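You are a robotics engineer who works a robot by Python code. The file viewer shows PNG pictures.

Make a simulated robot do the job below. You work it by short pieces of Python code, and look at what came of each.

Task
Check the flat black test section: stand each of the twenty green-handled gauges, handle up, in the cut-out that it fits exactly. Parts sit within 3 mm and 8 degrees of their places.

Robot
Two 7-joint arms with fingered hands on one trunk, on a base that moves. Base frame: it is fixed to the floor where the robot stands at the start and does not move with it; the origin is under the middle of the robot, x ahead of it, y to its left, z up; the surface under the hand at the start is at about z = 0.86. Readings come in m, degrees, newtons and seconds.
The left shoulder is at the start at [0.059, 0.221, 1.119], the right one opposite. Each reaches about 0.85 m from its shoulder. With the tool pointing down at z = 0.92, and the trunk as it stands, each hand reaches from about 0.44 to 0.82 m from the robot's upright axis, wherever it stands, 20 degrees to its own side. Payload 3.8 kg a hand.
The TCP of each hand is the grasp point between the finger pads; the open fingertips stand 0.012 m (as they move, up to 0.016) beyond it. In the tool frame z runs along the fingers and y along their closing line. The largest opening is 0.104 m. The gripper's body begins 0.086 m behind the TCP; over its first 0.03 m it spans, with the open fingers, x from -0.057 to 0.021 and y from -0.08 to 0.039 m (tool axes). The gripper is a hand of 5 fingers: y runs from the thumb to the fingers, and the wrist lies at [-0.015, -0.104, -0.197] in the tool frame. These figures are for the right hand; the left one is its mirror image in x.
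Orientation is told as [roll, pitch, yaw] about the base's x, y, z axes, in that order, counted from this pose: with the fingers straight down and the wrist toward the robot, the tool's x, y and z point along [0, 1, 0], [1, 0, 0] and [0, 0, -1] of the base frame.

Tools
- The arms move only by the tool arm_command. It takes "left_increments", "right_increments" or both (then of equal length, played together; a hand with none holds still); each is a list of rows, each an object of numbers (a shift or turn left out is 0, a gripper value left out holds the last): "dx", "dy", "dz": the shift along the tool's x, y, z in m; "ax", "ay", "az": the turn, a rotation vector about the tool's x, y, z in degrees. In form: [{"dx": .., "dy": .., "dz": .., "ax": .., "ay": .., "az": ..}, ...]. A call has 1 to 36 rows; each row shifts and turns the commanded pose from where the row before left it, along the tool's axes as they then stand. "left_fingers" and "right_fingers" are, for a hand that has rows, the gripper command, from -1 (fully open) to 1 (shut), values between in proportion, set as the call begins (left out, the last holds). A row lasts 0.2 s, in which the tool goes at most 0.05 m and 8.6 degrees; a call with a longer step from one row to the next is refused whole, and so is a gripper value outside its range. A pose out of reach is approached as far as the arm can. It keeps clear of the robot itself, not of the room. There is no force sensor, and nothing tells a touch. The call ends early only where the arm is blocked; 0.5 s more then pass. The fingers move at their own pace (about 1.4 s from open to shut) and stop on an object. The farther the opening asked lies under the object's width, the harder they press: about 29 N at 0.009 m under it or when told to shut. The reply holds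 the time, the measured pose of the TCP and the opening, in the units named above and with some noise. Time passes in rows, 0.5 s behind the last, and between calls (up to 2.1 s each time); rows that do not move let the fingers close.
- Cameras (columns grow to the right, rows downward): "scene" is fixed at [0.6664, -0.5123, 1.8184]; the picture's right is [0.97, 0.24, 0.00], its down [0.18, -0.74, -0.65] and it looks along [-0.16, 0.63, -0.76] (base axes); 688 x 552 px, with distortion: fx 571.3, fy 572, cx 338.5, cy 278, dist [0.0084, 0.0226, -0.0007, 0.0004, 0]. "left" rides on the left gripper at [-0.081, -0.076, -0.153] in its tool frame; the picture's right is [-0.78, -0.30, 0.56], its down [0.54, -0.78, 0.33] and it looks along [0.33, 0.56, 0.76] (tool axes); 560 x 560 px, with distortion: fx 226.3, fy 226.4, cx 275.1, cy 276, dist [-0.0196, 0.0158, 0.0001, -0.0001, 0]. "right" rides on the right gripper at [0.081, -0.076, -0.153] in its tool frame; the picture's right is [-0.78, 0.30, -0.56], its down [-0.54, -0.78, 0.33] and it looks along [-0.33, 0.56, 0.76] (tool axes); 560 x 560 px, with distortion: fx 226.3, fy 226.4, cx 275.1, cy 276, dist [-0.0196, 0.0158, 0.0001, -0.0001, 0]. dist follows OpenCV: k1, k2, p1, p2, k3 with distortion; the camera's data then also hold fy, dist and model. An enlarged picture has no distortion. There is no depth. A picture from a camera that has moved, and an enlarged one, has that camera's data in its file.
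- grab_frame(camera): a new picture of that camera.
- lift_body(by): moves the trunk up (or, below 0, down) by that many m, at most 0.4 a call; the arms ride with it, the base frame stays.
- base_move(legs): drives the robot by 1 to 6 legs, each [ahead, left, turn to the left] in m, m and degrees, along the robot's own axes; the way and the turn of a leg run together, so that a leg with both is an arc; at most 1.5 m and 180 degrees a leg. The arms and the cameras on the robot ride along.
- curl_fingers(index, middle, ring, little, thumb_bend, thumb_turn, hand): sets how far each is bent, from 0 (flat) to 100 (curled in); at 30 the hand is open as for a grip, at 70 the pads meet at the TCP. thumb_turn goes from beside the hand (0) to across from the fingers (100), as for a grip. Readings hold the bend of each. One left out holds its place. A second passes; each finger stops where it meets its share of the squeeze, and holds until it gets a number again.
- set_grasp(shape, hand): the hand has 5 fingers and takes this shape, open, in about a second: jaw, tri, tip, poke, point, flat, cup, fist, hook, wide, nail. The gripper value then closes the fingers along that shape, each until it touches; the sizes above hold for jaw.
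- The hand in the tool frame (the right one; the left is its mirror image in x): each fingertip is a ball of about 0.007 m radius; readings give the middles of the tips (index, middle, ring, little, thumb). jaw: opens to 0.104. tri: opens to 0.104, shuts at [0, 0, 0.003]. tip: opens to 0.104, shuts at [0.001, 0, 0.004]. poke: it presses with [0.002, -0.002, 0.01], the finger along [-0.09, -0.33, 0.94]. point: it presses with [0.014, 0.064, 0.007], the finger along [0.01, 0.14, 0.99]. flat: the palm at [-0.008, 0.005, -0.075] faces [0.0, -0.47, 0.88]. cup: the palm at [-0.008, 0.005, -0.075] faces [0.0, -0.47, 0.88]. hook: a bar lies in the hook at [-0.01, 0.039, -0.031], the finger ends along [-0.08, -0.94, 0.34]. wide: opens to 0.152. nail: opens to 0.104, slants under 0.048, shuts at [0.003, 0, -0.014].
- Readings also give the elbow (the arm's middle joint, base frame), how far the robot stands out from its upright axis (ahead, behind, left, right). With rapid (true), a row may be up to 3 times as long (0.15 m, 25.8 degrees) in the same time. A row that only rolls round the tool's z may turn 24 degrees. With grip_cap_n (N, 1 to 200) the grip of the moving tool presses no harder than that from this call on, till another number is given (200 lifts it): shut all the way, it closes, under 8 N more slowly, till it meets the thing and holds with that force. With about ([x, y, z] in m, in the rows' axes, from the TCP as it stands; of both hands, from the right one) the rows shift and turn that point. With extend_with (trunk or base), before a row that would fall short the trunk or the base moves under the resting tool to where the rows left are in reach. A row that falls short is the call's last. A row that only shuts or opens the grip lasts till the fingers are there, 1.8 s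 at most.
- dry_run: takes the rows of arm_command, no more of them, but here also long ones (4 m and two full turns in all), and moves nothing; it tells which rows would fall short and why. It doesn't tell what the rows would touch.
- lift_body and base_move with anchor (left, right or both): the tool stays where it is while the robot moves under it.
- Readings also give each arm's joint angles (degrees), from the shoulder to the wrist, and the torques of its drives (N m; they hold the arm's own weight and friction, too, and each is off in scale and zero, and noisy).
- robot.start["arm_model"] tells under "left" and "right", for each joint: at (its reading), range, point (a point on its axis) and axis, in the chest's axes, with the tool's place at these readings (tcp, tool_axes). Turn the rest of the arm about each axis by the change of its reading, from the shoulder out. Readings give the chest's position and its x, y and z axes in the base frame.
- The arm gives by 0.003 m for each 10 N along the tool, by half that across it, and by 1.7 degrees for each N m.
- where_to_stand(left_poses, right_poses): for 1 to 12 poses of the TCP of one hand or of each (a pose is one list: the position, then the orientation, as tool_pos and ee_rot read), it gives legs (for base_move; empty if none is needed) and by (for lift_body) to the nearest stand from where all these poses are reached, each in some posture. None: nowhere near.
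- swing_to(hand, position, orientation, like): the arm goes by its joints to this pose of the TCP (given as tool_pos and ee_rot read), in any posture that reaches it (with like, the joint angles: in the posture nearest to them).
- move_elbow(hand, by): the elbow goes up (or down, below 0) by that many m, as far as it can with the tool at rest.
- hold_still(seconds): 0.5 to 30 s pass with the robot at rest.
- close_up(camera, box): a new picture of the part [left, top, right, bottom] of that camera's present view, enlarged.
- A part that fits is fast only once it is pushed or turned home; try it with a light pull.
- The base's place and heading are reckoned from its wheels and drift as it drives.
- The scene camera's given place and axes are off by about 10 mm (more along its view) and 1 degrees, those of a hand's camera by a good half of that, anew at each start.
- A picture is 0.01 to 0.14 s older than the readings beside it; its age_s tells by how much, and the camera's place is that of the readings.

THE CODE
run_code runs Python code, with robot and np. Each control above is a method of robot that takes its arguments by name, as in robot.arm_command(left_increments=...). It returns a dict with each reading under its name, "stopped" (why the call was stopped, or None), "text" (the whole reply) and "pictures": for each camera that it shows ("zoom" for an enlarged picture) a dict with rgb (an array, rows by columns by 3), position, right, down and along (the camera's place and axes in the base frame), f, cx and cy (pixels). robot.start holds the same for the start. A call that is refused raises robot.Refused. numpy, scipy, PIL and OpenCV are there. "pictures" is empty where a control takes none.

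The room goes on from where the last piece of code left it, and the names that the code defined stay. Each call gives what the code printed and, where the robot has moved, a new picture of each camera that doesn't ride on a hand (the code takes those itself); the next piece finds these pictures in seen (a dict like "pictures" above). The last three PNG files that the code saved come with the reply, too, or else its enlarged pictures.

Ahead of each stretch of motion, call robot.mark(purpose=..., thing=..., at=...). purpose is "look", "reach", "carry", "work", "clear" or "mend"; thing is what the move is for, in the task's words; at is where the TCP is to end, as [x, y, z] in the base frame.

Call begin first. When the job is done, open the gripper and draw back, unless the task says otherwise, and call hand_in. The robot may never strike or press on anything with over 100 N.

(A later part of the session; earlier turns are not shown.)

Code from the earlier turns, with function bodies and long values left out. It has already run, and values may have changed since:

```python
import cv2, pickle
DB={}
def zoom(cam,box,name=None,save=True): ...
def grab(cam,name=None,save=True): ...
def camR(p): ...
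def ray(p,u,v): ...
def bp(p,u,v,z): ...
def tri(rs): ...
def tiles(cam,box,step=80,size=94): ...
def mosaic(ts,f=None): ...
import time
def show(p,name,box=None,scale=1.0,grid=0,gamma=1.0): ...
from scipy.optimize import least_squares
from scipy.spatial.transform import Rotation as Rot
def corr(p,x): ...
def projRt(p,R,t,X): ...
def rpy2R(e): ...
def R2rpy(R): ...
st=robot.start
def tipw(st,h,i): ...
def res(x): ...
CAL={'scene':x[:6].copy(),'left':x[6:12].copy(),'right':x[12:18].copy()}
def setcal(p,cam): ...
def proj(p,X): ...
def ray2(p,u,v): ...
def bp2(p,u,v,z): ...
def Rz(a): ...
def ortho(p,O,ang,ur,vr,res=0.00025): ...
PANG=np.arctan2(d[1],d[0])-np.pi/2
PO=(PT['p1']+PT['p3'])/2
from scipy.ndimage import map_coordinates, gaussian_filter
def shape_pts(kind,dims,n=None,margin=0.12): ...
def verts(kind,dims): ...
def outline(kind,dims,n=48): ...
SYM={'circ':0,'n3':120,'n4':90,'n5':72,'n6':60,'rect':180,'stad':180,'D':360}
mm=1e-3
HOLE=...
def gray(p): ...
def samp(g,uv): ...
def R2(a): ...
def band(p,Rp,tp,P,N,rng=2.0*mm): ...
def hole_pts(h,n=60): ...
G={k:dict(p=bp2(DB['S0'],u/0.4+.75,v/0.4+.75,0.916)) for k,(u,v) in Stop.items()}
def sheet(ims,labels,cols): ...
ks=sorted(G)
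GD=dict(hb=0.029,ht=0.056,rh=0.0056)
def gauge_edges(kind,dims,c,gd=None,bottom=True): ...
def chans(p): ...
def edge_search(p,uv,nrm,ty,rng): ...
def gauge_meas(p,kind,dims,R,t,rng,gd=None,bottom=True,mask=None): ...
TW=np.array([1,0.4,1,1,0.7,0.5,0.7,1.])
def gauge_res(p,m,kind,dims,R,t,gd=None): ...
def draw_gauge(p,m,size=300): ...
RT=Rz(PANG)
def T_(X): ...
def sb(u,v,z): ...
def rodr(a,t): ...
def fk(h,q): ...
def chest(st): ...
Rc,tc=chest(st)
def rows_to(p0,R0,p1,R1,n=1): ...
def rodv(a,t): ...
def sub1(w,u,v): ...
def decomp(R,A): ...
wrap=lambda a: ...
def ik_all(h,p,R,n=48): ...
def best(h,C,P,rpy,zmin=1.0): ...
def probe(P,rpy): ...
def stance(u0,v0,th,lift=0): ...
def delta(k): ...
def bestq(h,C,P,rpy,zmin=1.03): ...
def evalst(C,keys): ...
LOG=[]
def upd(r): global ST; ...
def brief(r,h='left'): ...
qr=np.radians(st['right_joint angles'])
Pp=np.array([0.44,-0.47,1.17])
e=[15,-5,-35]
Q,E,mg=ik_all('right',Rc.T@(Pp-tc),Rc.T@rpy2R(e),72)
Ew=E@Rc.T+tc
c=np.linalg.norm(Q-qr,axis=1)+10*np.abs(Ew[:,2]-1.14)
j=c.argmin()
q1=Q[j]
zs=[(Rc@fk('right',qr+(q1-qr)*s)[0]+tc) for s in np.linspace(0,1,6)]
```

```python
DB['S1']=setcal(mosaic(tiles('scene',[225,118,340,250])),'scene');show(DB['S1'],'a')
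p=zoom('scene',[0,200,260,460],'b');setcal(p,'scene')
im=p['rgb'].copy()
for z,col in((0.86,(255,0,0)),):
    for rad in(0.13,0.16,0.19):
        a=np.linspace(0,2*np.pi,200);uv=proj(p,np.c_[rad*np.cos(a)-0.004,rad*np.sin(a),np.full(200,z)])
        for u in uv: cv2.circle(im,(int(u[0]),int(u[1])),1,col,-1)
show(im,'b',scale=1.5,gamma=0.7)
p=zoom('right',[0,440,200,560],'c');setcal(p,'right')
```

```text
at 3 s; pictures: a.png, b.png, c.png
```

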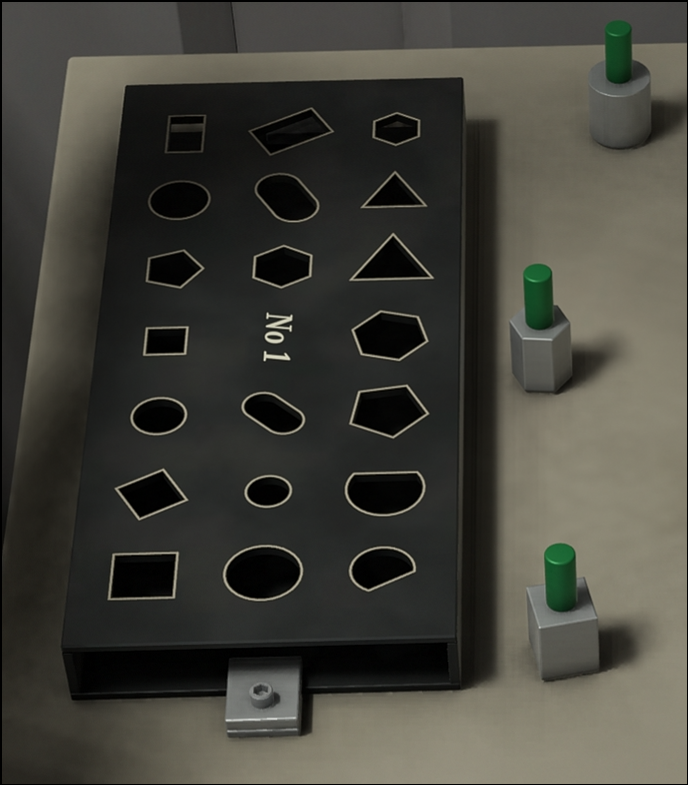

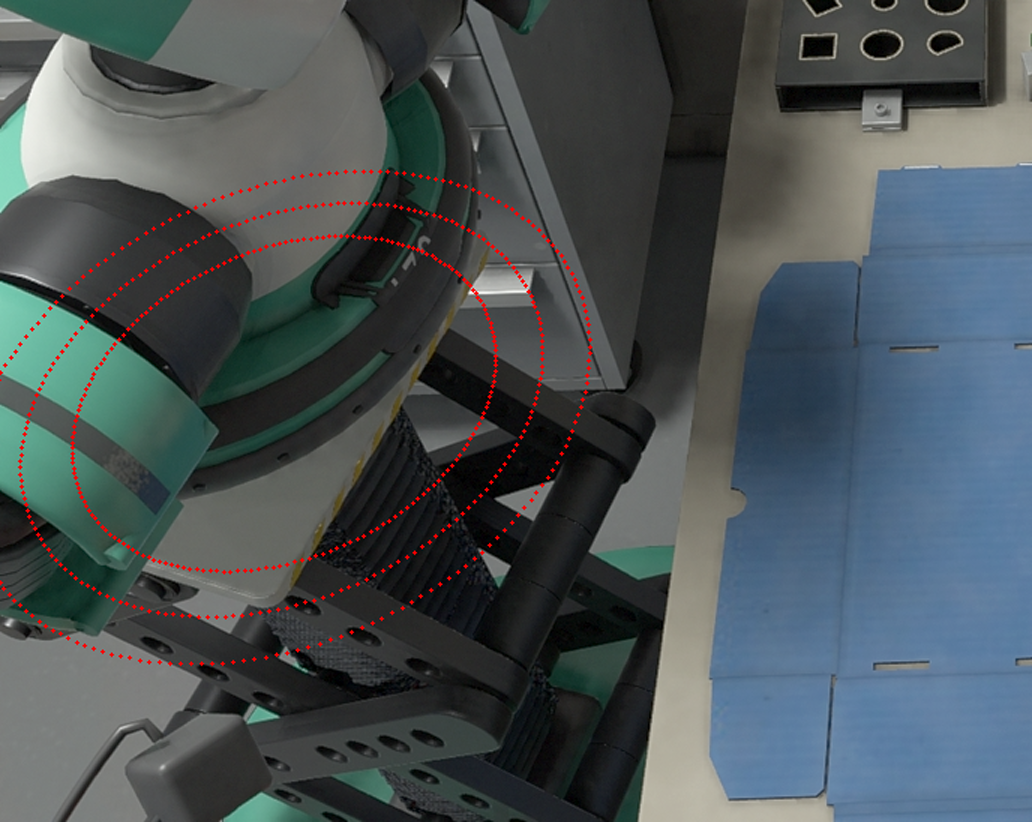

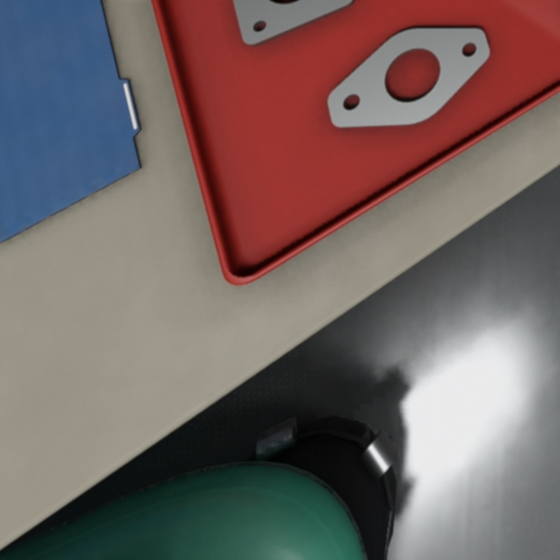

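```python
robot.mark(purpose='reach',thing='stand for the gauges and the test section',at=[0.45,0.22,1.28])
r=upd(robot.base_move(legs=[[0.033,-0.083,-12.6]]));brief(r);print(r['robot x, y, heading'],r['stands out'])
r=upd(robot.lift_body(by=0.1));print(r['text'])
```

```text
t 5.1 stopped None [0.4434, 0.2268, 1.1816] [-0.1, -0.1, -12.5] w 0.104 q [25.0, 82.8, 43.3, 118.8, 94.4, -111.8, 25.7] elb [0.218, 0.3991, 1.1082] ch [0.0435, -0.0881, 1.1253]
[0.0254, -0.0881, -12.4] [0.503, 0.359, 0.58, 0.573]
t: 7.0
left_tool_pos: [0.4448, 0.2237, 1.2797]
left_ee_rot: [0.0, 0.2, -12.6]
left_width: 0.104
left_shape: jaw
left_bend: [30.0, 30.0, 30.0, 30.0, 30.0, 97.0]
left_fingertips: [[-0.0057, 0.0581, 0.003], [0.011, 0.0588, 0.0042], [0.0274, 0.0603, -0.0007], [0.0424, 0.0568, -0.0189], [0.0002, -0.0597, 0.0017]]
left_joint angles: [33.5, 83.8, 23.7, 116.3, 91.8, -107.5, 24.9]
left_joint torques: [6.97, 9.37, 5.7, -0.49, -0.37, 0.63, 0.12]
left_elbow: [0.1925, 0.4004, 1.2198]
right_tool_pos: [0.352, -0.6377, 1.2679]
right_ee_rot: [15.0, -5.0, -47.5]
right_width: 0.1039
right_shape: jaw
right_bend: [30.0, 30.0, 30.0, 30.0, 30.0, 97.0]
right_fingertips: [[0.0057, 0.0584, 0.0034], [-0.0108, 0.0591, 0.0041], [-0.0282, 0.0592, 0.0002], [-0.0435, 0.0573, -0.0188], [0.0005, -0.0581, 0.0017]]
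right_joint angles: [38.8, 104.5, -5.8, 105.8, -91.7, 76.4, -127.7]
right_joint torques: [5.42, 9.94, 7.0, -2.01, -0.4, -0.79, -0.06]
right_elbow: [-0.0752, -0.5813, 1.3004]
trunk travel left (down, up): [-0.299, 0.157]
robot x, y, heading: [0.0254, -0.0879, -12.4]
stands out: [0.504, 0.359, 0.579, 0.571]
chest position: [0.0148, -0.0824, 1.2263]
chest axes: [[0.974, -0.2162, -0.0671], [0.2167, 0.9762, -0.0001], [0.0655, -0.0145, 0.9977]]
at 7 s; pictures: scene
```

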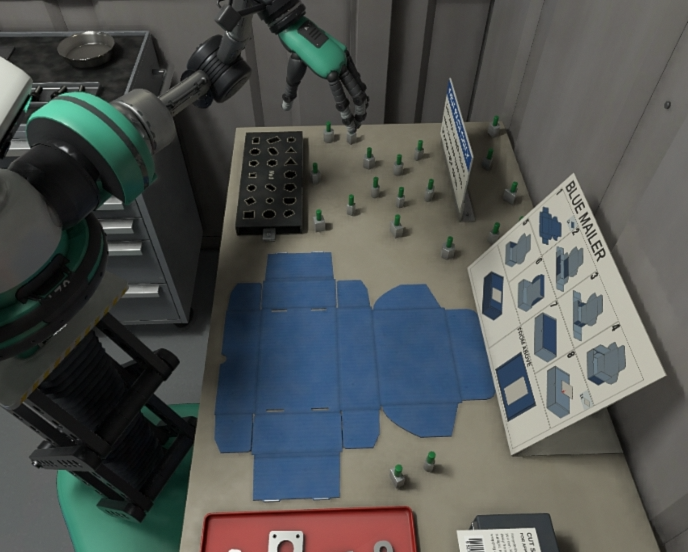

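```python
robot.mark(purpose='reach',thing='green-handled gauge',at=[0.445,0.224,1.28])
r=upd(robot.set_grasp(shape='tri',hand='left'))
print({k:v for k,v in r.items() if k.startswith('left')})
grab('left','a')
DB['S2']=setcal(mosaic(tiles('scene',[190,0,400,160])),'scene');show(DB['S2'],'b')
```

```text
{'left_tool_pos': [0.4437, 0.2253, 1.2811], 'left_ee_rot': [0.0, 0.1, -12.6], 'left_width': 0.1023, 'left_shape': 'tri', 'left_bend': [31.0, 30.0, 93.0, 92.0, 30.0, 97.0], 'left_fingertips': [[-0.0091, 0.0571, 0.0024], [0.0089, 0.0591, 0.0043], [0.0256, -0.007, -0.0526], [0.037, -0.009, -0.0548], [0.0002, -0.0597, 0.0017]], 'left_joint angles': [33.6, 84.0, 23.7, 116.2, 91.9, -107.5, 24.9], 'left_joint torques': [6.73, 9.87, 5.47, -0.47, -0.35, 0.6, 0.12], 'left_elbow': [0.195, 0.3994, 1.2204]}
at 8 s; pictures: scene, a.png, b.png
```

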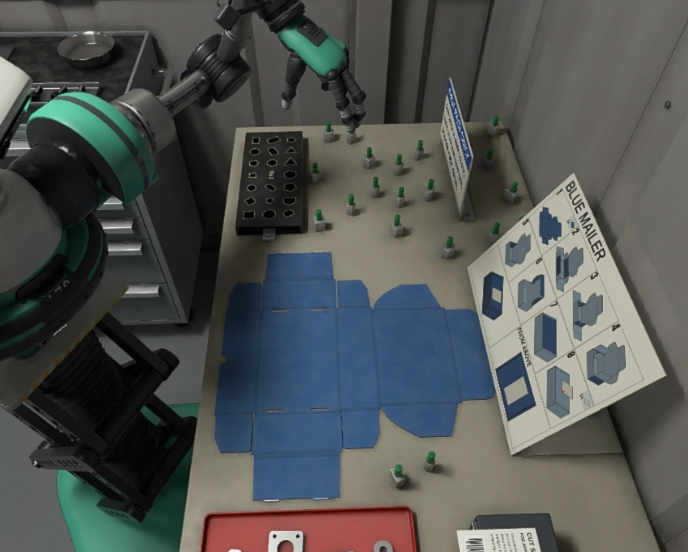

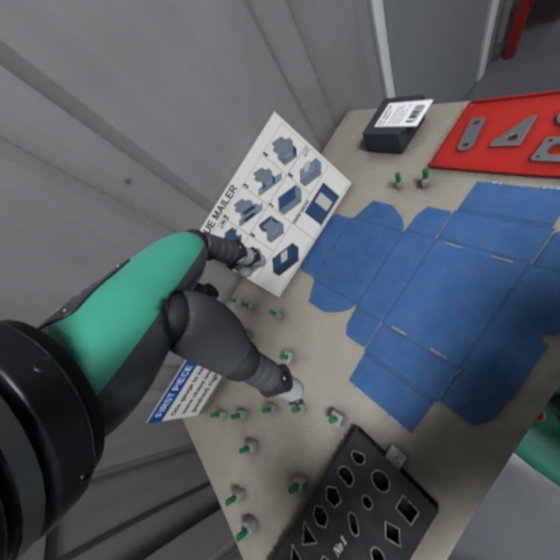

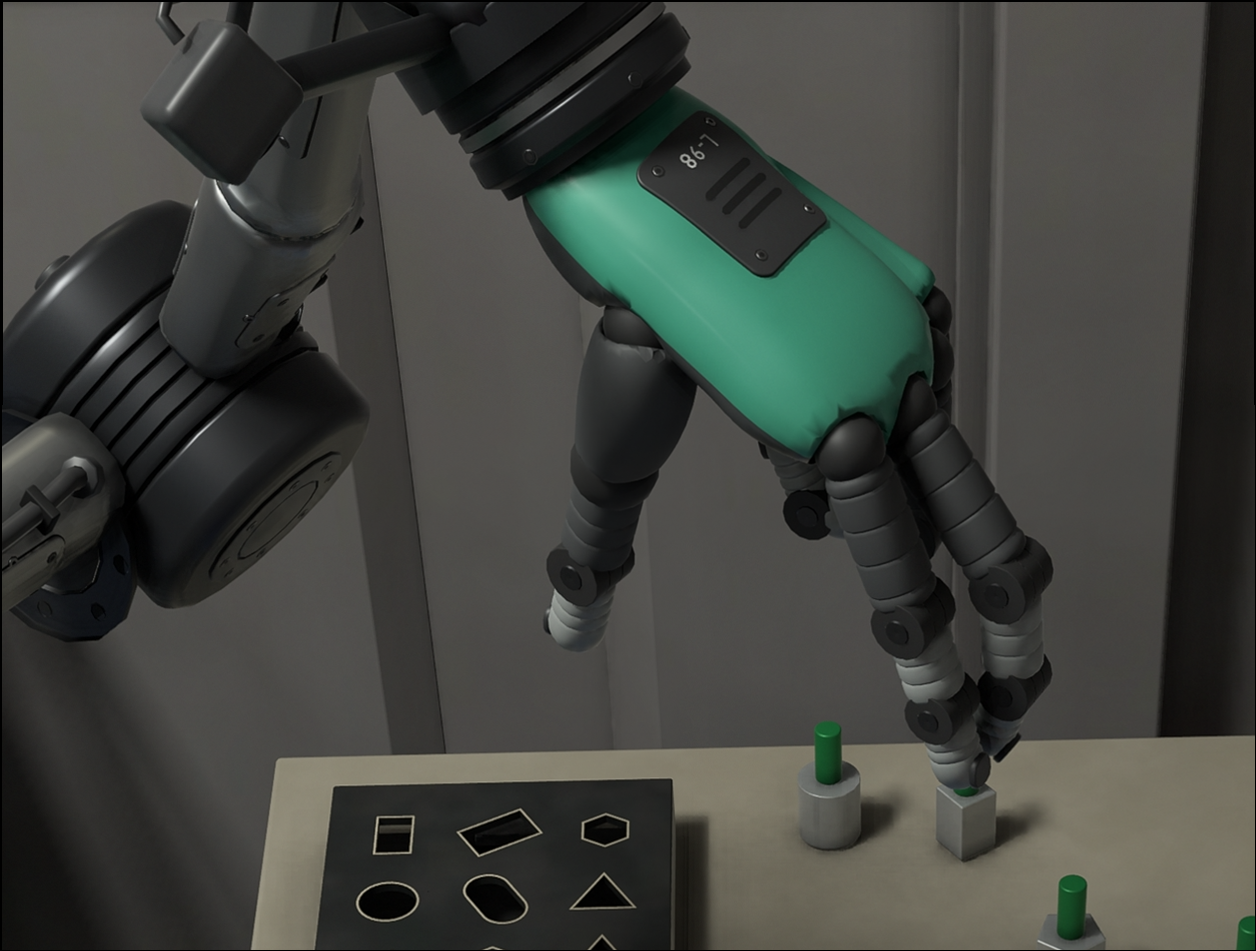

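```python
def view_of(cam,X,pad=8):
    """sharp mosaic of the region that holds the world points X"""
    p=setcal(robot.grab_frame(camera=cam)['pictures'][cam],cam)
    Y=(np.atleast_2d(X)-p['t'])@p['R'];Y=Y[Y[:,2]>0.02];K=np.array([[p['f'],0,p['cx']],[0,p['fy'],p['cy']],[0,0,1]])
    uv=cv2.projectPoints(Y,np.zeros(3),np.zeros(3),K,np.array(p['dist'],float))[0][:,0]
    W,H=(688,552) if cam=='scene' else (560,560)
    lo=np.clip(uv.min(0)-pad,0,[W-1,H-1]);hi=np.clip(uv.max(0)+pad,0,[W,H])
    sw,sh=(115,92) if cam=='scene' else (94,94);c=(lo+hi)/2;lo=np.minimum(lo,c-[sw/2,sh/2]);hi=np.maximum(hi,c+[sw/2,sh/2])
    lo=np.clip(lo,0,[W-sw,H-sh]);hi=np.clip(hi,[sw,sh],[W,H])
    m=setcal(mosaic(tiles(cam,[lo[0],lo[1],hi[0],hi[1]])),cam);m['st']={k:v for k,v in ST.items() if k!='pictures'};m['raw']=p['rgb'];return m
DB['L1']=setcal(mosaic(tiles('left',[200,160,460,560])),'left');DB['L1']['st']=LOG[-1]
L1=DB['L1'];im=L1['rgb'].copy()
for n,h in HOLE.items():
    P,N=hole_pts(h)
    for u in proj(L1,np.c_[P,0*P[:,0]]@RT.T+PO): cv2.circle(im,(int(u[0]),int(u[1])),1,(255,0,0),-1)
for k in ks:
    u=proj(L1,G[k]['p']+[0,0,0.055])[0];cv2.circle(im,(int(u[0]),int(u[1])),4,(255,0,0),-1)
show(im,'a',scale=0.6);
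```

```text
at 8 s; pictures: a.png
```

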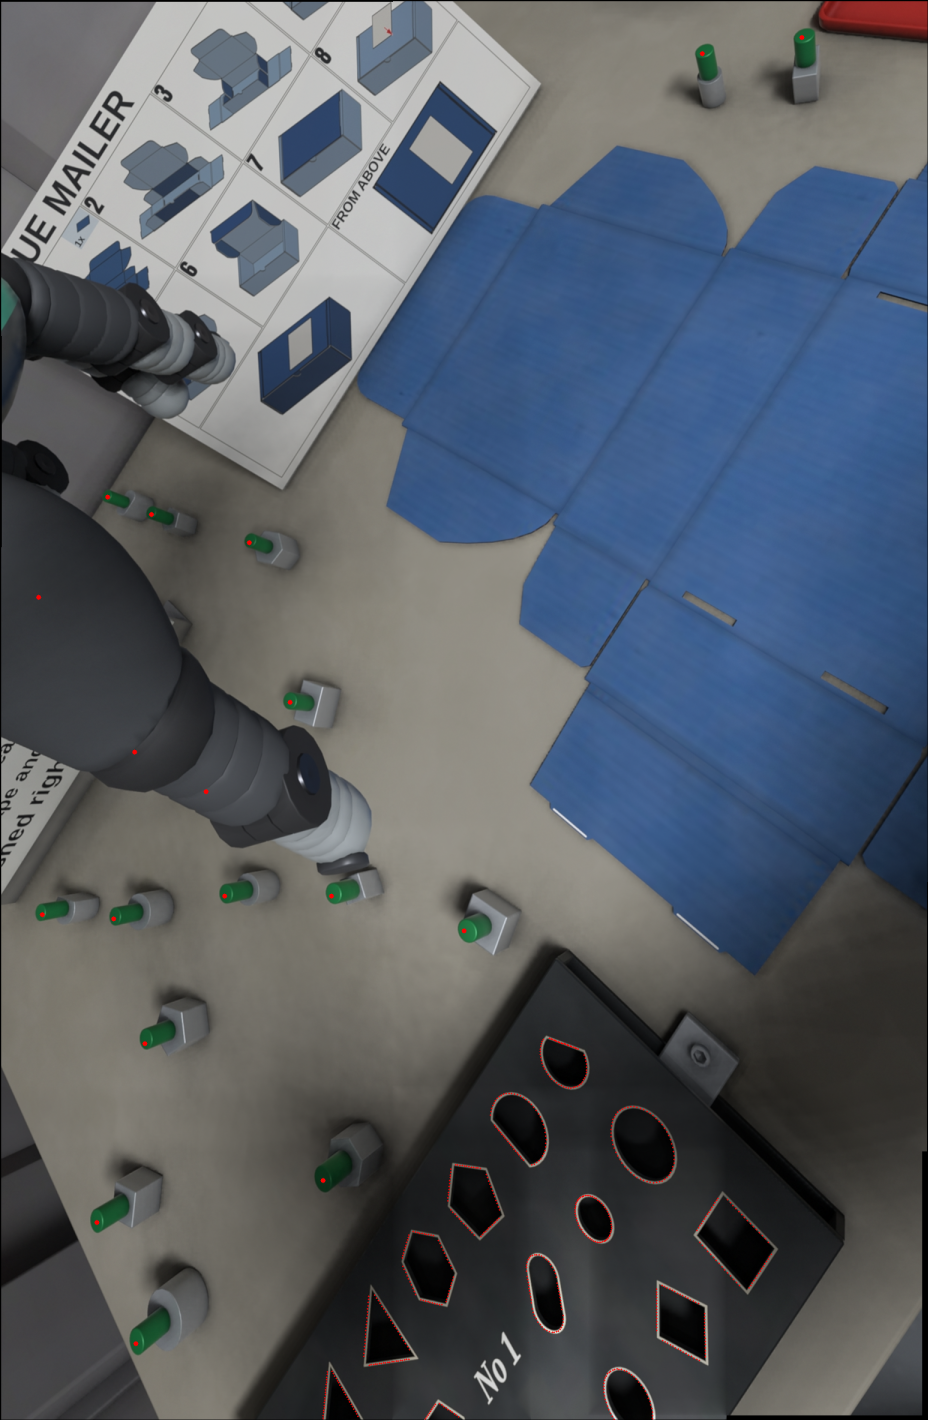

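```python
from scipy.sparse import lil_matrix
PITCH=0.04662
for n,h in HOLE.items():
    h['c0']=h['c'].copy();h['c']=np.array([{'A':1,'B':0,'C':-1}[n[0]],4-int(n[1])])*PITCH;h['ang']=np.radians(np.round(np.degrees(h['ang'])/15)*15)
PL=dict(p=PO.copy(),yaw=PANG-np.radians(0.05))
def plate_meas(p,Rp,tp,holes=None,rng=2.0*mm):
    Ps=[];Qs=[];Ns=[];ids=[];W=[]
    for n in holes or HOLE:
        P,N=hole_pts(HOLE[n],36);X=np.c_[P,0*P[:,0]]@Rp.T+tp
        if ((X-p['t'])@p['R'][:,2]).min()<0.03: continue
        uv=proj(p,X);h,w=p['rgb'].shape[:2]
        if uv[:,0].max()<0 or uv[:,1].max()<0 or uv[:,0].min()>w or uv[:,1].min()>h: continue
        off,wid=band(p,Rp,tp,P,N,rng);ok=np.isfinite(off)&(wid>0.7*mm)&(wid<2.0*mm)
        if ok.sum()<10: continue
        P,N,off=P[ok],N[ok],off[ok];Q=np.c_[P+N*off[:,None],0*off];q=proj(p,Q@Rp.T+tp)
        tv=proj(p,(Q+np.c_[-N[:,1],N[:,0],0*off]*1e-4)@Rp.T+tp)-q;tv/=np.linalg.norm(tv,axis=1)[:,None]
        Ps.append(np.c_[P,0*off]);Qs.append(q);Ns.append(np.c_[-tv[:,1],tv[:,0]]);ids+=[n]*len(P);W.append(wid[ok])
    if not Ps: return None
    return dict(P=np.vstack(Ps),q=np.vstack(Qs),nr=np.vstack(Ns),ids=np.array(ids),wid=np.concatenate(W))
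def plate_coarse(p,Rp,tp,holes=None,rng=8*mm):
    P=np.vstack([hole_pts(HOLE[n],24)[0] for n in holes or HOLE]);X=np.c_[P,0*P[:,0]]@Rp.T+tp
    X=X[(X-p['t'])@p['R'][:,2]>0.03]
    g=gray(p);s=p['f']/np.linalg.norm(X.mean(0)-p['t'])*mm;rg=np.clip(gaussian_filter(g,0.5*s)-gaussian_filter(g,1.6*s),-10,30);h,w=g.shape;best=(-1e9,None)
    for dx in np.arange(-rng,rng+1e-9,0.7*mm):
        for dy in np.arange(-rng,rng+1e-9,0.7*mm):
            uv=proj(p,X+[dx,dy,0]);ok=(uv[:,0]>0)&(uv[:,1]>0)&(uv[:,0]<w-1)&(uv[:,1]<h-1);sc=rg[uv[ok,1].astype(int),uv[ok,0].astype(int)].sum()
            if sc>best[0]: best=(sc,np.array([dx,dy,0]))
    return tp+best[1]
def plate_fit(p,holes=None,coarse=6*mm,sig=(0.25,3.0)):
    """plate pose as this view sees it (view's frame held)"""
    R0=Rz(PL['yaw']);t0=PL['p'].copy();Rp=R0;tp=plate_coarse(p,R0,t0,holes,coarse) if coarse else t0;x=np.r_[0,0,0,(tp-t0)/mm]
    for rng in(2.5,1.8,1.6):
        m=plate_meas(p,Rp,tp,holes,rng*mm)
        if m is None: return None
        def f(x):
            R=Rot.from_rotvec(np.radians(x[:3])).as_matrix()@R0
            return np.r_[((proj(p,m['P']@R.T+t0+x[3:]*mm)-m['q'])*m['nr']).sum(1)/0.3,x[:2]/sig[0],x[2]/1,x[3:]/sig[1]]
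        s=least_squares(f,x,loss='cauchy',f_scale=2.0);x=s.x;Rp=Rot.from_rotvec(np.radians(x[:3])).as_matrix()@R0;tp=t0+x[3:]*mm
    r=s.fun[:-6]*0.3;ok=np.abs(r)<1.0
    m={k:v[ok] for k,v in m.items()};m.update(R=Rp,t=tp,x=x,rms=r[ok].std(),frac=ok.mean());return m
def greenness(p):
    if 'gr' not in p:
        im=p['rgb'].astype(np.float32);p['gr']=np.clip((im[...,1]-(im[...,0]+im[...,2])/2)/(im.sum(2)/3+10),0,0.4)/0.4
    return p['gr']
def handle_coarse(p,R,t,rng=5*mm):
    """shift (horizontal) that lays the model handle on the green blob"""
    gr=greenness(p);c=R.T@(p['t']-t);P,T,ty,vis=gauge_edges('circ',[0.01],c);sel=np.isin(ty,(3,4,7))&vis;X=P[sel]@R.T+t
    uv=proj(p,X);ax=proj(p,np.c_[0*P[sel,:2],np.clip(P[sel,2],GD['hb']+2*mm,GD['ht']-2*mm)]@R.T+t);ui=uv+(ax-uv)*0.2;uo=uv-(ax-uv)*0.2
    s=p['f']/np.linalg.norm(t-p['t']);n=int(rng*s);st_=max(1,n//14);D=np.array([(a,b) for a in range(-n,n+1,st_) for b in range(-n,n+1,st_)],float)
    sc=(samp(gr,ui[None]+D[:,None])-samp(gr,uo[None]+D[:,None])).mean(1);d=D[sc.argmax()]
    Xm=t+R@[0,0,0.042];u=proj(p,Xm)[0]+d;return bp2(p,u[0],u[1],Xm[2])-Xm,sc.max()
def gauge_fit(p,k,coarse=5*mm,mask=None):
    g=G[k];t=g['p'].copy();yaw=g['yaw'];h,w=p['rgb'].shape[:2]
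    if (t-p['t'])@p['R'][:,2]<0.05: return None
    uv=proj(p,[t,t+[0,0,0.055]])
    if uv.min()<5 or uv[:,0].max()>w-5 or uv[:,1].max()>h-5: return None
    d,sc=handle_coarse(p,Rz(yaw),t,coarse)
    if sc<0.45: return None
    t=t+d;s=p['f']/np.linalg.norm(t-p['t'])*mm
    for rng in(max(4,1.2*s),max(3,0.7*s),max(2.5,0.5*s)):
        m=gauge_meas(p,g['kind'],g['dims'],Rz(yaw),t,rng,mask=mask)
        f=lambda x:np.r_[gauge_res(p,m,g['kind'],g['dims'],Rz(x[2]),np.r_[x[:2]*mm,t[2]]),(x[2]-g['yaw'])*3]
        so=least_squares(f,np.r_[t[:2]/mm,yaw],loss='cauchy',f_scale=rng/4);t=np.r_[so.x[:2]*mm,t[2]];yaw=so.x[2] if g['kind']!='circ' else 0
    r=so.fun[:-1];idx=np.where(m['ok'])[0];m['ok'][idx[np.abs(r)>max(1.2,0.3*s)]]=False
    m.update(t=t,yaw=yaw,sc=sc,frac=m['ok'].sum()/m['vis'].sum(),rms=np.median(np.abs(r)));return m
GD.update(hb=0.0293,ht=0.055,rh=0.00566)
VIEWS={}
def add_view(name,p,stance_id,gs=None,plate=True,holes=None,verbose=True):
    V=dict(p=p,stance=stance_id,g={},plate=plate_fit(p,holes) if plate else None,noise=np.zeros(6))
    if V['plate'] is not None and (len(V['plate']['P'])<60 or V['plate']['frac']<0.7): V['plate']=None
    if verbose and V['plate'] is not None: m=V['plate'];print(name,'plate',m['x'].round(2),len(m['P']),round(m['rms'],2),round(m['frac'],2),np.median(m['wid']).round(5))
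    for k in (gs if gs is not None else ks):
        if G[k].get('moved'): continue
        m=gauge_fit(p,k)
        if m is not None and m['frac']>0.45:
            V['g'][k]=m
            if verbose: print('  ',k,((m['t']-G[k]['p'])/mm)[:2].round(1),round(np.degrees(m['yaw']-G[k]['yaw']),1),'frac %.2f rms %.2f sc %.2f'%(m['frac'],m['rms'],m['sc']))
    VIEWS[name]=V;return V
G['a']['p'][:2]=[0.3247,0.7079]
add_view('S0',DB['S0'],-1,'abcdefghijlmopqst',plate=False);add_view('S1',DB['S1'],-1,'k');add_view('L0',DB['L0'],0,'abdghjklmnrst');add_view('L1',DB['L1'],1,'abcdefgklmnst');
```

```text
a [-0.7  0.5] 0.0 frac 0.63 rms 0.22 sc 0.91
   b [-0.9  1.5] -0.5 frac 0.71 rms 0.21 sc 0.91
   c [ 0.1 -0.7] -0.0 frac 0.69 rms 0.17 sc 0.89
   d [-1.5 -0.3] 0.0 frac 0.73 rms 0.30 sc 0.86
   e [-0.2  2.3] 0.0 frac 0.62 rms 0.23 sc 0.87
   f [-0.6  1.9] 0.1 frac 0.72 rms 0.16 sc 0.89
   g [-1.2  0. ] 0.0 frac 0.69 rms 0.25 sc 0.88
   h [-1.2  0.8] 0.3 frac 0.68 rms 0.21 sc 0.88
   i [-1.7 -0.2] 0.3 frac 0.68 rms 0.17 sc 0.88
   j [-1.   0.5] 0.2 frac 0.75 rms 0.19 sc 0.88
   l [-0.7  1.2] 0.4 frac 0.53 rms 0.11 sc 0.88
   m [-1.6  0.5] 0.1 frac 0.62 rms 0.17 sc 0.89
   o [0.2 1.7] 6.3 frac 0.58 rms 0.18 sc 0.89
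   p [ 0.  -0.3] -0.1 frac 0.74 rms 0.12 sc 0.87
   q [0.  0.3] -0.3 frac 0.66 rms 0.37 sc 0.92
   s [-0.7  0.5] 0.3 frac 0.58 rms 0.15 sc 0.85
   t [-0.7  0.1] 0.0 frac 0.63 rms 0.23 sc 0.88
S1 plate [ 0.15 -0.1  -0.07 -5.13  9.93 -6.79] 717 0.06 1.0 0.00142
   k [-1.8  0.5] 0.6 frac 0.71 rms 0.20 sc 0.89
L0 plate [ 0.3  -0.23 -0.   -0.2   0.51 -0.87] 718 0.09 1.0 0.0012
   a [0.8 0.9] 0.0 frac 0.61 rms 0.25 sc 0.96
   b [1.1 2.1] -1.2 frac 0.61 rms 0.27 sc 0.96
   d [ 1.5 -0.1] 0.0 frac 0.61 rms 0.27 sc 0.93
   g [ 1.4 -0.1] 0.0 frac 0.54 rms 0.09 sc 0.94
   h [2.1 0.6] -3.2 frac 0.64 rms 0.17 sc 0.93
   j [ 1.  -0.5] -2.6 frac 0.63 rms 0.19 sc 0.95
   k [-0.5 -0.2] 0.0 frac 0.54 rms 0.22 sc 0.95
   l [1.7 0.7] -0.0 frac 0.55 rms 0.18 sc 0.95
   m [ 1.6 -0.2] -0.1 frac 0.57 rms 0.25 sc 0.95
   n [2.8 0.4] -1.3 frac 0.68 rms 0.13 sc 0.93
   r [3.3 1.7] -1.0 frac 0.57 rms 0.35 sc 0.95
   t [0.3 0.4] 0.0 frac 0.45 rms 0.35 sc 0.96
L1 plate [ 0.23 -0.34 -0.08 -0.63  0.8  -2.55] 405 0.09 1.0 0.00122
   a [ 1.  -1.1] 0.0 frac 0.57 rms 0.31 sc 0.96
   b [1.  0.1] 0.4 frac 0.63 rms 0.28 sc 0.96
   c [ 2.1 -2. ] -0.8 frac 0.50 rms 0.19 sc 0.96
   d [ 1.  -1.7] 0.0 frac 0.60 rms 0.25 sc 0.94
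   e [3.3 2.2] -2.4 frac 0.50 rms 0.23 sc 0.93
   f [0.9 0.2] -0.4 frac 0.49 rms 0.27 sc 0.96
   g [ 1.1 -1.4] 0.0 frac 0.55 rms 0.31 sc 0.95
   k [-0.4 -1.5] 1.3 frac 0.55 rms 0.28 sc 0.93
   l [ 1.7 -0.2] 1.2 frac 0.61 rms 0.16 sc 0.94
   m [ 2.2 -1.1] 0.8 frac 0.56 rms 0.24 sc 0.93
   n [ 3.2 -0.3] 0.8 frac 0.55 rms 0.27 sc 0.91
   s [ 0.1 -1.8] -1.6 frac 0.56 rms 0.15 sc 0.96
   t [ 1.1 -2.5] 0.0 frac 0.49 rms 0.34 sc 0.94
at 8 s; pictures: none, as the robot has not moved
```

```python
def edge_search(p,uv,nrm,ty,rng):
    s=np.arange(-rng-1.5,rng+1.51,0.5);Q=uv[:,None,:]+nrm[:,None,:]*s[None,:,None]
    I=np.stack([samp(c,Q) for c in chans(p)],-1);S=I.sum(-1)+30
    grn=(I[...,1]-(I[...,0]+I[...,2])/2)
    lum=np.log(S);chrom=(I[...,2]-I[...,0])/S
    D=lambda A:(A[:,4:]-A[:,:-4])
    isg=np.isin(ty,(3,4,7))
    E=np.where(isg[:,None],np.abs(D(grn))/100,np.sqrt(D(lum)**2+(6*D(chrom))**2))
    ss=s[2:-2];pk=np.zeros(E.shape,bool);pk[:,1:-1]=(E[:,1:-1]>=E[:,:-2])&(E[:,1:-1]>=E[:,2:])
    Ew=np.minimum(E,0.3+0.1*E)*np.exp(-0.5*(ss/(rng*0.9))**2)*pk
    k=np.clip(Ew.argmax(1),1,len(ss)-2);i=np.arange(len(k));a,b,c=E[i,k-1],E[i,k],E[i,k+1]
    off=ss[k]+0.5*np.clip(0.5*(a-c)/np.minimum(a-2*b+c,-1e-9),-1,1)
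    h,w=p['rgb'].shape[:2]
    ok=(b>np.where(isg,0.04,0.025))&pk[i,k]&(Q[...,0].min(1)>1)&(Q[...,1].min(1)>1)&(Q[...,0].max(1)<w-2)&(Q[...,1].max(1)<h-2)
    return off,ok,b
STOFF={0:np.zeros(3),1:np.zeros(3)};CUR=1   # offsets of each stance's readings (x,y,yaw) into the present frame
def view_pose(V,he=None,sc=None,so=None,nz=None):
    p=V['p']
    if p['cam']=='scene': return corr(p,CAL['scene'] if sc is None else sc)
    R,t=corr(p,CAL['left'] if he is None else he);nz=V['noise'] if nz is None else nz;so=STOFF[V['stance']] if so is None else so
    tcp=t+R@np.array([0,0,0.18]);Rn=Rot.from_rotvec(nz[:3]).as_matrix();R=Rn@R;t=tcp+Rn@(t-tcp)+nz[3:]
    Rs=Rz(so[2]);return Rs@R,Rs@t+np.r_[so[:2],0]
def BA(verbose=True,free_scale=True):
    global PITCH
    hv=[n for n,V in VIEWS.items() if V['p']['cam']=='left'];sts=[s for s in STOFF if s!=CUR];gk=sorted({k for V in VIEWS.values() for k in V['g']})
    idx={};x0=[]
    def reg(n,v): idx[n]=np.arange(len(x0),len(x0)+len(v));x0.extend(v)
    K=1000.
    reg('he',CAL['left']*K);reg('sc',CAL['scene']*K);reg('pl',np.r_[PL['p'],PL['yaw']]*K);reg('s',[0.]);reg('zt',[ZT*K]);reg('gd',[0.,0.])
    for s in sts: reg(('so',s),STOFF[s]*K)
    for n in hv: reg(('nz',n),VIEWS[n]['noise']*K)
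    for k in gk: reg(('g',k),np.r_[G[k].get('p0',G[k]['p'])[:2],G[k].get('yaw0',G[k]['yaw'])]*K)
    x0=np.array(x0);blocks=[]
    for n,V in VIEWS.items():
        p=V['p'];vi=np.r_[idx['sc']] if p['cam']=='scene' else np.r_[idx['he'],idx[('nz',n)],idx.get(('so',V['stance']),[])].astype(int)
        if V['plate'] is not None:
            m=V['plate'];blocks.append((n,None,m['P']*PITCH/m.setdefault('pitch',PITCH),m['q'],m['nr'],np.full(len(m['P']),1/0.6),None,np.r_[vi,idx['pl'],idx['s']]))
        for k,m in V['g'].items():
            P=gauge_edges(G[k]['kind'],G[k]['dims'],m['c'])[0][m['ok']];ty=m['ty'][m['ok']];sg=max(0.9,0.3*mm*p['f']/np.linalg.norm(m['c']))
            wz=np.c_[np.interp(P[:,2],[0,GD['hb'],GD['ht']],[0,1,0]),np.interp(P[:,2],[0,GD['hb'],GD['ht']],[0,0,1])]
            blocks.append((n,k,P,m['q'][m['ok']],m['nr'][m['ok']],TW[ty]/sg,wz,np.r_[vi,idx[('g',k)],idx['s'],idx['zt'],idx['gd']]))
    def pri(x):
        r=[x[idx['he']]/np.r_[[10]*3,[6]*3],x[idx['sc']]/np.r_[[20]*3,[12]*3],x[idx['s']]/(20 if free_scale else 1e-3),(x[idx['zt']]-860)/4,x[idx['gd']]/2]
        r+=[(x[idx[('so',s)]]-STOFF[s]*K*(s>1))/[5,5,8] for s in sts]+[x[idx[('nz',n)]]/np.r_[[1.2]*3,[0.4]*3] for n in hv]+[(x[idx[('g',k)]][2:]-x0[idx[('g',k)]][2:])/200 for k in gk]
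        return np.concatenate(r)
    def fun(x):
        y=x/K;ps={n:view_pose(V,y[idx['he']],y[idx['sc']],y[idx[('so',V['stance'])]] if ('so',V['stance']) in idx else np.zeros(3),y[idx[('nz',n)]] if n in hv else None) for n,V in VIEWS.items()};s=1+y[idx['s']][0];r=[]
        for n,k,P,q,nr,w,wz,_ in blocks:
            if k is None: a=y[idx['pl']];X=P*s@Rz(a[3]).T+a[:3]
            else: a=y[idx[('g',k)]];P2=P*s;P2[:,2]+=wz@y[idx['gd']];X=P2@Rz(a[2]).T+[a[0],a[1],y[idx['zt']][0]]
            e=((projRt(VIEWS[n]['p'],*ps[n],X)-q)*nr).sum(1)*w;r.append(np.sign(e)*np.sqrt(np.log1p(e*e)))
        return np.concatenate(r+[pri(x)])
    N=len(fun(x0));S=lil_matrix((N,len(x0)),dtype=int);o=0
    for b in blocks: S[o:o+len(b[2]),b[-1]]=1;o+=len(b[2])
    p0_=pri(x0)
    for j in range(len(x0)): d=x0.copy();d[j]+=1;S[o+np.where(pri(d)!=p0_)[0],j]=1
    from scipy.optimize._numdiff import approx_derivative,group_columns
    S=S.tocsr();grp=group_columns(S);x=x0.copy()
    for it in range(14):
        r=fun(x);J=approx_derivative(fun,x,method='2-point',abs_step=1e-3,sparsity=(S,grp),f0=r);H=(J.T@J).toarray();dx=-np.linalg.solve(H+1e-6*np.eye(len(x)),J.T@r)
        for a in(1,0.5,0.25,0.1):
            if (fun(x+a*dx)**2).sum()<(r**2).sum(): x=x+a*dx;break
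        else: break
        if np.abs(a*dx).max()<0.005: break
    sd=np.sqrt(np.diag(np.linalg.inv(H+1e-6*np.eye(len(x)))));y=x/K;s=1+y[idx['s']][0]
    CAL['left']=y[idx['he']];CAL['scene']=y[idx['sc']];PL['p']=y[idx['pl']][:3];PL['yaw']=y[idx['pl']][3];globals()['ZT']=y[idx['zt']][0]
    PITCH*=s
    for h in HOLE.values(): h['c']=h['c']*s;h['dims']=h['dims']*s
    for k in ks:
        G[k]['dims']=G[k]['dims']*s
        if not G[k].get('moved'): G[k]['p'][2]=ZT
    GD.update(hb=GD['hb']*s+y[idx['gd']][0],ht=GD['ht']*s+y[idx['gd']][1],rh=GD['rh']*s)
    for t in sts: STOFF[t]=y[idx[('so',t)]]
    for n in hv: VIEWS[n]['noise']=y[idx[('nz',n)]]
    for k in gk:
        a=y[idx[('g',k)]];G[k]['p0']=np.r_[a[:2],ZT];G[k]['yaw0']=a[2] if G[k]['kind']!='circ' else 0
        if not G[k].get('moved'): G[k]['p']=G[k]['p0'].copy();G[k]['yaw']=G[k]['yaw0']
    for V in VIEWS.values(): V['p']['R'],V['p']['t']=view_pose(V)
    if verbose:
        for n in('he','sc','pl','s','zt'): print(n,x[idx[n]].round(2),'+-',sd[idx[n]].round(2))
        print('pitch',PITCH,GD,'rms',r.std(),{t:(STOFF[t]*K).round(1) for t in sts})
        for n in hv[-8:]: print('  nz',n,x[idx[('nz',n)]].round(2))
ZT=0.860
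t0=time.time()
for it in range(2):
    add_view('S0',DB['S0'],-1,'abcdefghijlmopqst',plate=False,verbose=False);add_view('S1',DB['S1'],-1,'k',verbose=False);add_view('L0',DB['L0'],0,'abdghjklmnrst',verbose=False);add_view('L1',DB['L1'],1,'abcdefgklmnst',verbose=False)
    BA();print(time.time()-t0)
```

```text
he [ 47.52  28.68  58.08 -38.07  -6.19  39.81] +- [3.37 2.17 4.59 4.31 4.34 3.29]
sc [-18.84  39.69  52.91   3.55   4.98   8.89] +- [0.19 3.85 4.59 6.64 4.21 5.79]
pl [311.92 541.34 881.08 207.77] +- [4.01 5.04 3.24 5.99]
s [-5.65] +- [4.48]
zt [851.77] +- [3.28]
pitch 0.046356606181555834 {'hb': np.float64(0.029316377030651528), 'ht': np.float64(0.054839586506580044), 'rh': np.float64(0.005628022114706264)} rms 0.4368395040762207 {0: array([18.4, -4. , -2.4])}
  nz L0 [-0.02  0.04  0.2   0.12 -0.03 -0.36]
  nz L1 [ 0.41  0.7  -0.64  0.36  0.28  0.51]
8.972614288330078
he [ 59.02  35.03  73.52 -47.43 -11.25  52.79] +- [3.39 2.17 4.61 4.33 4.34 3.31]
sc [-18.69  52.8   68.52   4.99   6.54  12.55] +- [0.19 3.87 4.61 6.65 4.21 5.79]
pl [335.05 548.17 878.96 187.35] +- [4.05 5.04 3.24 6.02]
s [-1.62] +- [4.5]
zt [849.85] +- [3.27]
pitch 0.046281332198701404 {'hb': np.float64(0.029228941326213637), 'ht': np.float64(0.05460763547692799), 'rh': np.float64(0.005618883317131059)} rms 0.4460014455286094 {0: array([23.3, -5.9, -2.5])}
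  nz L0 [ 0.07  0.16  0.19  0.15 -0.04 -0.3 ]
  nz L1 [ 0.39  0.83 -0.81  0.46  0.3   0.47]
16.09897494316101
at 8 s; pictures: none, as the robot has not moved
```

```python
def BA(verbose=True,free_scale=True):
    global PITCH
    hv=[n for n,V in VIEWS.items() if V['p']['cam']=='left'];sts=[s for s in STOFF if s!=CUR];gk=sorted({k for V in VIEWS.values() for k in V['g']})
    idx={};x0=[]
    def reg(n,v): idx[n]=np.arange(len(x0),len(x0)+len(v));x0.extend(v)
    K=1000.
    reg('he',CAL['left']*K);reg('sc',CAL['scene']*K);reg('pl',np.r_[PL['p'],PL['yaw']]*K);reg('s',[0.]);reg('zt',[ZT*K]);reg('gd',[0.,0.])
    for s in sts: reg(('so',s),STOFF[s]*K)
    for n in hv: reg(('nz',n),VIEWS[n]['noise']*K)
    for k in gk: reg(('g',k),np.r_[G[k].get('p0',G[k]['p'])[:2],G[k].get('yaw0',G[k]['yaw'])]*K)
    x0=np.array(x0);blocks=[]
    for n,V in VIEWS.items():
        p=V['p'];vi=np.r_[idx['sc']] if p['cam']=='scene' else np.r_[idx['he'],idx[('nz',n)],idx.get(('so',V['stance']),[])].astype(int)
        if V['plate'] is not None:
            m=V['plate'];blocks.append((n,None,m['P']*PITCH/m.setdefault('pitch',PITCH),m['q'],m['nr'],np.full(len(m['P']),1/0.6),None,np.r_[vi,idx['pl'],idx['s']]))
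        for k,m in V['g'].items():
            P=gauge_edges(G[k]['kind'],G[k]['dims'],m['c'])[0][m['ok']];ty=m['ty'][m['ok']];sg=max(0.9,0.3*mm*p['f']/np.linalg.norm(m['c']))
            wz=np.c_[np.interp(P[:,2],[0,GD['hb'],GD['ht']],[0,1,0]),np.interp(P[:,2],[0,GD['hb'],GD['ht']],[0,0,1])]
            blocks.append((n,k,P,m['q'][m['ok']],m['nr'][m['ok']],TW[ty]/sg,wz,np.r_[vi,idx[('g',k)],idx['s'],idx['zt'],idx['gd']]))
    def pri(x):
        r=[x[idx['he']]/np.r_[[10]*3,[6]*3],x[idx['sc']]/np.r_[[20]*3,[12]*3],x[idx['s']]/(20 if free_scale else 1e-3),(x[idx['zt']]-860)/4,x[idx['gd']]/2]
        r+=[x[idx[('so',s)]]/[5,5,8] for s in sts]+[x[idx[('nz',n)]]/np.r_[[1.2]*3,[0.4]*3] for n in hv]+[(x[idx[('g',k)]][2:]-x0[idx[('g',k)]][2:])/200 for k in gk]
        return np.concatenate(r)
    def fun(x):
        y=x/K;ps={n:view_pose(V,y[idx['he']],y[idx['sc']],y[idx[('so',V['stance'])]] if ('so',V['stance']) in idx else np.zeros(3),y[idx[('nz',n)]] if n in hv else None) for n,V in VIEWS.items()};s=1+y[idx['s']][0];r=[]
        for n,k,P,q,nr,w,wz,_ in blocks:
            if k is None: a=y[idx['pl']];X=P*s@Rz(a[3]).T+a[:3]
            else: a=y[idx[('g',k)]];P2=P*s;P2[:,2]+=wz@y[idx['gd']];X=P2@Rz(a[2]).T+[a[0],a[1],y[idx['zt']][0]]
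            r.append(((projRt(VIEWS[n]['p'],*ps[n],X)-q)*nr).sum(1)*w)
        return np.concatenate(r+[pri(x)])
    N=len(fun(x0));S=lil_matrix((N,len(x0)),dtype=int);o=0
    for b in blocks: S[o:o+len(b[2]),b[-1]]=1;o+=len(b[2])
    p0_=pri(x0)
    for j in range(len(x0)): d=x0.copy();d[j]+=1;S[o+np.where(pri(d)!=p0_)[0],j]=1
    from scipy.optimize._numdiff import approx_derivative,group_columns
    from scipy.sparse import diags
    S=S.tocsr();grp=group_columns(S);x=x0.copy()
    for it in range(10):
        r=fun(x);w=np.ones(N);w[:o]=1/(1+(r[:o]/max(1,2*np.median(np.abs(r[:o]))))**2)
        J=approx_derivative(fun,x,method='3-point',abs_step=1e-2,sparsity=(S,grp));H=(J.T@diags(w)@J).toarray();dx=-np.linalg.solve(H+1e-6*np.eye(len(x)),J.T@(w*r));x=x+dx
        if np.abs(dx[:18]).max()<0.02 and it>1: break
    sd=np.sqrt(np.diag(np.linalg.inv(H+1e-6*np.eye(len(x)))));y=x/K;s=1+y[idx['s']][0]
    CAL['left']=y[idx['he']];CAL['scene']=y[idx['sc']];PL['p']=y[idx['pl']][:3];PL['yaw']=y[idx['pl']][3];globals()['ZT']=y[idx['zt']][0]
    PITCH*=s
    for h in HOLE.values(): h['c']=h['c']*s;h['dims']=h['dims']*s
    for k in ks:
        G[k]['dims']=G[k]['dims']*s
        if not G[k].get('moved'): G[k]['p'][2]=ZT
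    GD.update(hb=GD['hb']*s+y[idx['gd']][0],ht=GD['ht']*s+y[idx['gd']][1],rh=GD['rh']*s)
    for t in sts: STOFF[t]=y[idx[('so',t)]]
    for n in hv: VIEWS[n]['noise']=y[idx[('nz',n)]]
    for k in gk:
        a=y[idx[('g',k)]];G[k]['p0']=np.r_[a[:2],ZT];G[k]['yaw0']=a[2] if G[k]['kind']!='circ' else 0
        if not G[k].get('moved'): G[k]['p']=G[k]['p0'].copy();G[k]['yaw']=G[k]['yaw0']
    for V in VIEWS.values(): V['p']['R'],V['p']['t']=view_pose(V)
    if verbose:
        for n in('he','sc','pl','s','zt'): print(n,x[idx[n]].round(2),'+-',sd[idx[n]].round(2))
        print('pitch',PITCH,{k:round(v/mm,2) for k,v in GD.items()},'rms',r.std(),{t:(STOFF[t]*K).round(1) for t in sts},it)
        for n in hv[-8:]: print('  nz',n,x[idx[('nz',n)]].round(2))
BA()
add_view('S0',DB['S0'],-1,'abcdefghijlmopqst',plate=False,verbose=False);add_view('S1',DB['S1'],-1,'k',verbose=False);add_view('L0',DB['L0'],0,'abdghjklmnrst',verbose=False);add_view('L1',DB['L1'],1,'abcdefgklmnst',verbose=False)
BA()
for k in ks: print(k,G[k]['p'],np.degrees(G[k]['yaw']).round(1),[n for n in VIEWS if k in VIEWS[n]['g']])
```

```text
he [7.26 4.6  3.43 1.18 1.54 0.15] +- [4.29 2.67 5.84 4.9  5.08 4.36]
sc [-18.92  -7.17  -2.53   2.94   6.24   4.34] +- [0.18 4.93 5.86 6.93 4.59 6.07]
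pl [239.95 501.4  890.38 280.31] +- [6.45 5.8  3.32 7.65]
s [-5.44] +- [4.61]
zt [861.39] +- [3.36]
pitch 0.04602972696217351 {'hb': np.float64(29.06), 'ht': np.float64(54.31), 'rh': np.float64(5.59)} rms 0.44547017723239923 {0: array([ 0.3, -1.9, -1.7])} 6
  nz L0 [ 0.02 -0.48  0.01  0.   -0.01 -0.13]
  nz L1 [ 0.03  0.45 -0.13 -0.01  0.01  0.13]
he [ 5.56  3.55  1.11  1.57  1.8  -0.02] +- [4.29 2.67 5.84 4.9  5.08 4.36]
sc [-18.9   -9.18  -4.9    4.71   5.95   5.05] +- [0.18 4.93 5.86 6.93 4.59 6.07]
pl [238.47 500.82 890.39 283.41] +- [6.45 5.81 3.32 7.65]
s [-0.33] +- [4.63]
zt [861.5] +- [3.36]
pitch 0.046014722826973976 {'hb': np.float64(28.97), 'ht': np.float64(54.19), 'rh': np.float64(5.59)} rms 0.44266994028228807 {0: array([-0.2, -2.2, -1.6])} 9
  nz L0 [ 0.07 -0.51  0.01 -0.   -0.01 -0.12]
  nz L1 [-0.02  0.48 -0.08 -0.    0.01  0.11]
a [0.3289 0.706  0.8615] 0.0 ['S0', 'L0', 'L1']
b [0.39   0.7127 0.8615] -129.0 ['S0', 'L0', 'L1']
c [0.4559 0.627  0.8615] -110.0 ['S0', 'L1']
d [0.5337 0.6185 0.8615] 0.0 ['S0', 'L0', 'L1']
e [0.575  0.6873 0.8615] -40.4 ['S0', 'L1']
f [0.3401 0.5372 0.8615] -80.6 ['S0', 'L1']
g [0.4951 0.5217 0.8615] 0.0 ['S0', 'L0', 'L1']
h [0.5601 0.5019 0.8615] -122.1 ['S0', 'L0']
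i [0.6232 0.5466 0.8615] -95.5 ['S0']
j [0.4527 0.4473 0.8615] -105.5 ['S0', 'L0']
k [0.3932 0.3809 0.8615] -150.9 ['S1', 'L0', 'L1']
l [0.5683 0.4081 0.8615] -51.8 ['S0', 'L0', 'L1']
m [0.6908 0.3697 0.8615] -109.4 ['S0', 'L0', 'L1']
n [0.7856 0.4369 0.8615] -138.9 ['L0', 'L1']
o [0.8152 0.5842 0.8615] -125.4 ['S0']
p [0.75   0.6952 0.8615] -132.8 ['S0']
q [0.7527 0.8377 0.8615] -140.8 ['S0']
r [0.8381 0.4698 0.8615] -75.1 ['L0']
s [ 0.6747 -0.1532  0.8615] -50.6 ['S0', 'L0', 'L1']
t [ 0.7228 -0.1184  0.8615] 0.0 ['S0', 'L0', 'L1']
at 8 s; pictures: none, as the robot has not moved
```

```python
TA=16.25
def hole_w(n): return PL['p']+Rz(PL['yaw'])@np.r_[HOLE[n]['c'],0]
def deltas(k):
    s=SYM[G[k]['kind']]
    if s==0: return list(range(-40,41,10))
    d=np.degrees(HOLE[G[k]['hole']]['ang']+PL['yaw']-G[k]['yaw']);d=(d+s/2)%s-s/2
    return [x for x in(d-s,d,d+s) if abs(x)<130]
C=chest(ST);YS=np.arange(-110,101,10)
print('   '+' '.join('%4d'%y for y in YS))
for k in 'kjflghmcabdist':
    a=np.array([bestq('left',C,np.r_[G[k]['p'][:2],0.908],[0,0,y]) for y in YS]);b=np.array([bestq('left',C,np.r_[hole_w(G[k]['hole'])[:2],0.925],[0,0,y]) for y in YS])
    print(k,' ',' '.join('%4d'%x for x in a));print(G[k]['hole'],'',' '.join('%4d'%x for x in b),np.round(deltas(k)) if G[k]['kind']!='circ' else '')
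def cur(h='left'): return np.array(ST[h+'_tool_pos'],float),rpy2R(ST[h+'_ee_rot'])
p,R=cur()
for y in(-30,-10,10):
    P1=np.r_[G['k']['p'][:2],0.945];rows=rows_to(p,R,P1,rpy2R([0,0,y]),8)+rows_to(P1,rpy2R([0,0,y]),np.r_[hole_w('C7')[:2],0.945],rpy2R([0,0,y-12]),5)
    print(robot.dry_run(left_increments=rows)['text'])
```

```text
-110 -100  -90  -80  -70  -60  -50  -40  -30  -20  -10    0   10   20   30   40   50   60   70   80   90  100
k     23   23   24   25   26   27   27   28   28   28   25   21   18   15   13   12   11   12   13   15    9    7
C7    29   28   25   24   23   22   20   17   13   10    7    3    0   -1   -1   -1   -1   -1   -1   -1   -1   -1 [-103.  -13.   77.]
j     15   16   18   25   25   32   29   35   33   36   40   32   32   31   32   30   30   29   27   22   21   21
C4    32   30   29   28   29   29   26   24   24   27   29   30   26   22   18   15   12   10    8    7    8    8 [-58.  32. 122.]
f     15   15   16   20   24   28   32   31   34   36   37   37   36   36   36   33   31   30   30   31   31   31
B3    27   25   25   21   22   24   26   28   26   25   29   32   36   35   31   28   25   22   21   20   21   22 [-83. -23.  37.]
l     -1   -1   -1   -1   35   40   42   49   55   51   53   50   49   49   47   44   43   37   30   24   25   22
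B1    -1   -1   -1   -1   -1   -1   10   11   18   22   27   31   36   40   40   42   43   42   40   39   38   39 [-82.  98.]
g     -1   -1   -1   -1   -1   -1   34   43   43   43   43   44   46   47   46   44   40   40   34   32   30   30
C5    35   33   32   32   32   22   23   24   26   27   24   21   17   13    9    6    4    2    0    0    0    2 
h     -1   -1   -1   -1   -1   -1   -1   31   44   53   53   54   54   52   53   50   48   44   38   32   35   33
A1    -1   -1   -1   -1   -1   -1   -1   14   19   27   28   33   38   43   47   46   44   43   42   44   44   46 [-42.  18.  78.]
m     -1   -1   -1   -1   -1   -1   -1   -1   35   46   54   59   63   65   63   57   50   44   41   38   34   -1
A4    27   26   27   28   27   25   28   31   34   34   33   33   34   30   26   23   21   19   18   19   20   21 [-39.  21.  81.]
c     -1   -1   -1   -1   -1   -1   -1   -1   -1   -1   36   47   46   48   49   49   49   47   45   45   45   46
A5    27   29   32   31   29   28   30   32   35   27   29   29   25   21   18   15   13   12   11   12   13   16 [-63.   9.  81.]
a     -1   -1   -1   -1   -1   -1   -1   -1   -1   -1   -1   -1   38   40   42   44   45   45   47   50   51   51
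B7    30   31   31   31   31   21   21   22   18   14   11    7    4    0   -1   -1   -1   -1   -1   -1   -1   -1 
b     -1   -1   -1   -1   -1   -1   -1   -1   -1   -1   -1   -1   -1   34   44   49   49   50   52   54   54   53
C6    35   35   34   24   23   23   24   25   22   19   15   11    8    4    1   -1   -1   -1   -1   -1   -1   -1 [-95.  -5.  85.]
d     -1   -1   -1   -1   -1   -1   -1   -1   -1   -1   -1   -1   39   47   53   56   55   55   50   49   50   42
C2    22   20   18   18   19   20   18   18   20   23   27   31   33   33   34   35   31   28   26   25   24   25 
i     -1   -1   -1   -1   -1   -1   -1   -1   -1   -1   -1   -1   38   45   49   52   52   51   47   41   32   -1
B2    19   17   17   18   16   18   21   25   23   24   28   32   36   40   42   38   34   32   30   29   29   30 [-128.   52.]
s     -1   -1   -1   34   43   46   47   48   48   46   44   42   38   34   29   23   -1   -1   -1   -1   -1   -1
C1    10    3   -1    1    1    4    7    8   18   21   25   29   30   31   34   39   42   39   36   34   34   34 [-23.]
t     -1   -1   -1   -1   -1   30   41   45   45   45   43   40   37   33   27   -1   -1   -1   -1   -1   -1   -1
B6    32   31   30   30   31   32   22   23   24   23   19   15   11    8    5    2    0   -1   -1   -1    1    3 
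every row is in reach
left fingertips at the last pose, as now bent (base frame): [[0.271, 0.309, 0.943], [0.283, 0.322, 0.942], [0.245, 0.378, 0.999], [0.251, 0.387, 1.001], [0.189, 0.394, 0.944]]
every row is in reach
left fingertips at the last pose, as now bent (base frame): [[0.284, 0.325, 0.943], [0.292, 0.341, 0.942], [0.237, 0.381, 0.999], [0.239, 0.392, 1.001], [0.179, 0.377, 0.944]]
every row is in reach
left fingertips at the last pose, as now bent (base frame): [[0.291, 0.344, 0.943], [0.293, 0.362, 0.942], [0.227, 0.381, 0.999], [0.226, 0.391, 1.001], [0.174, 0.357, 0.944]]
at 8 s; pictures: scene
```

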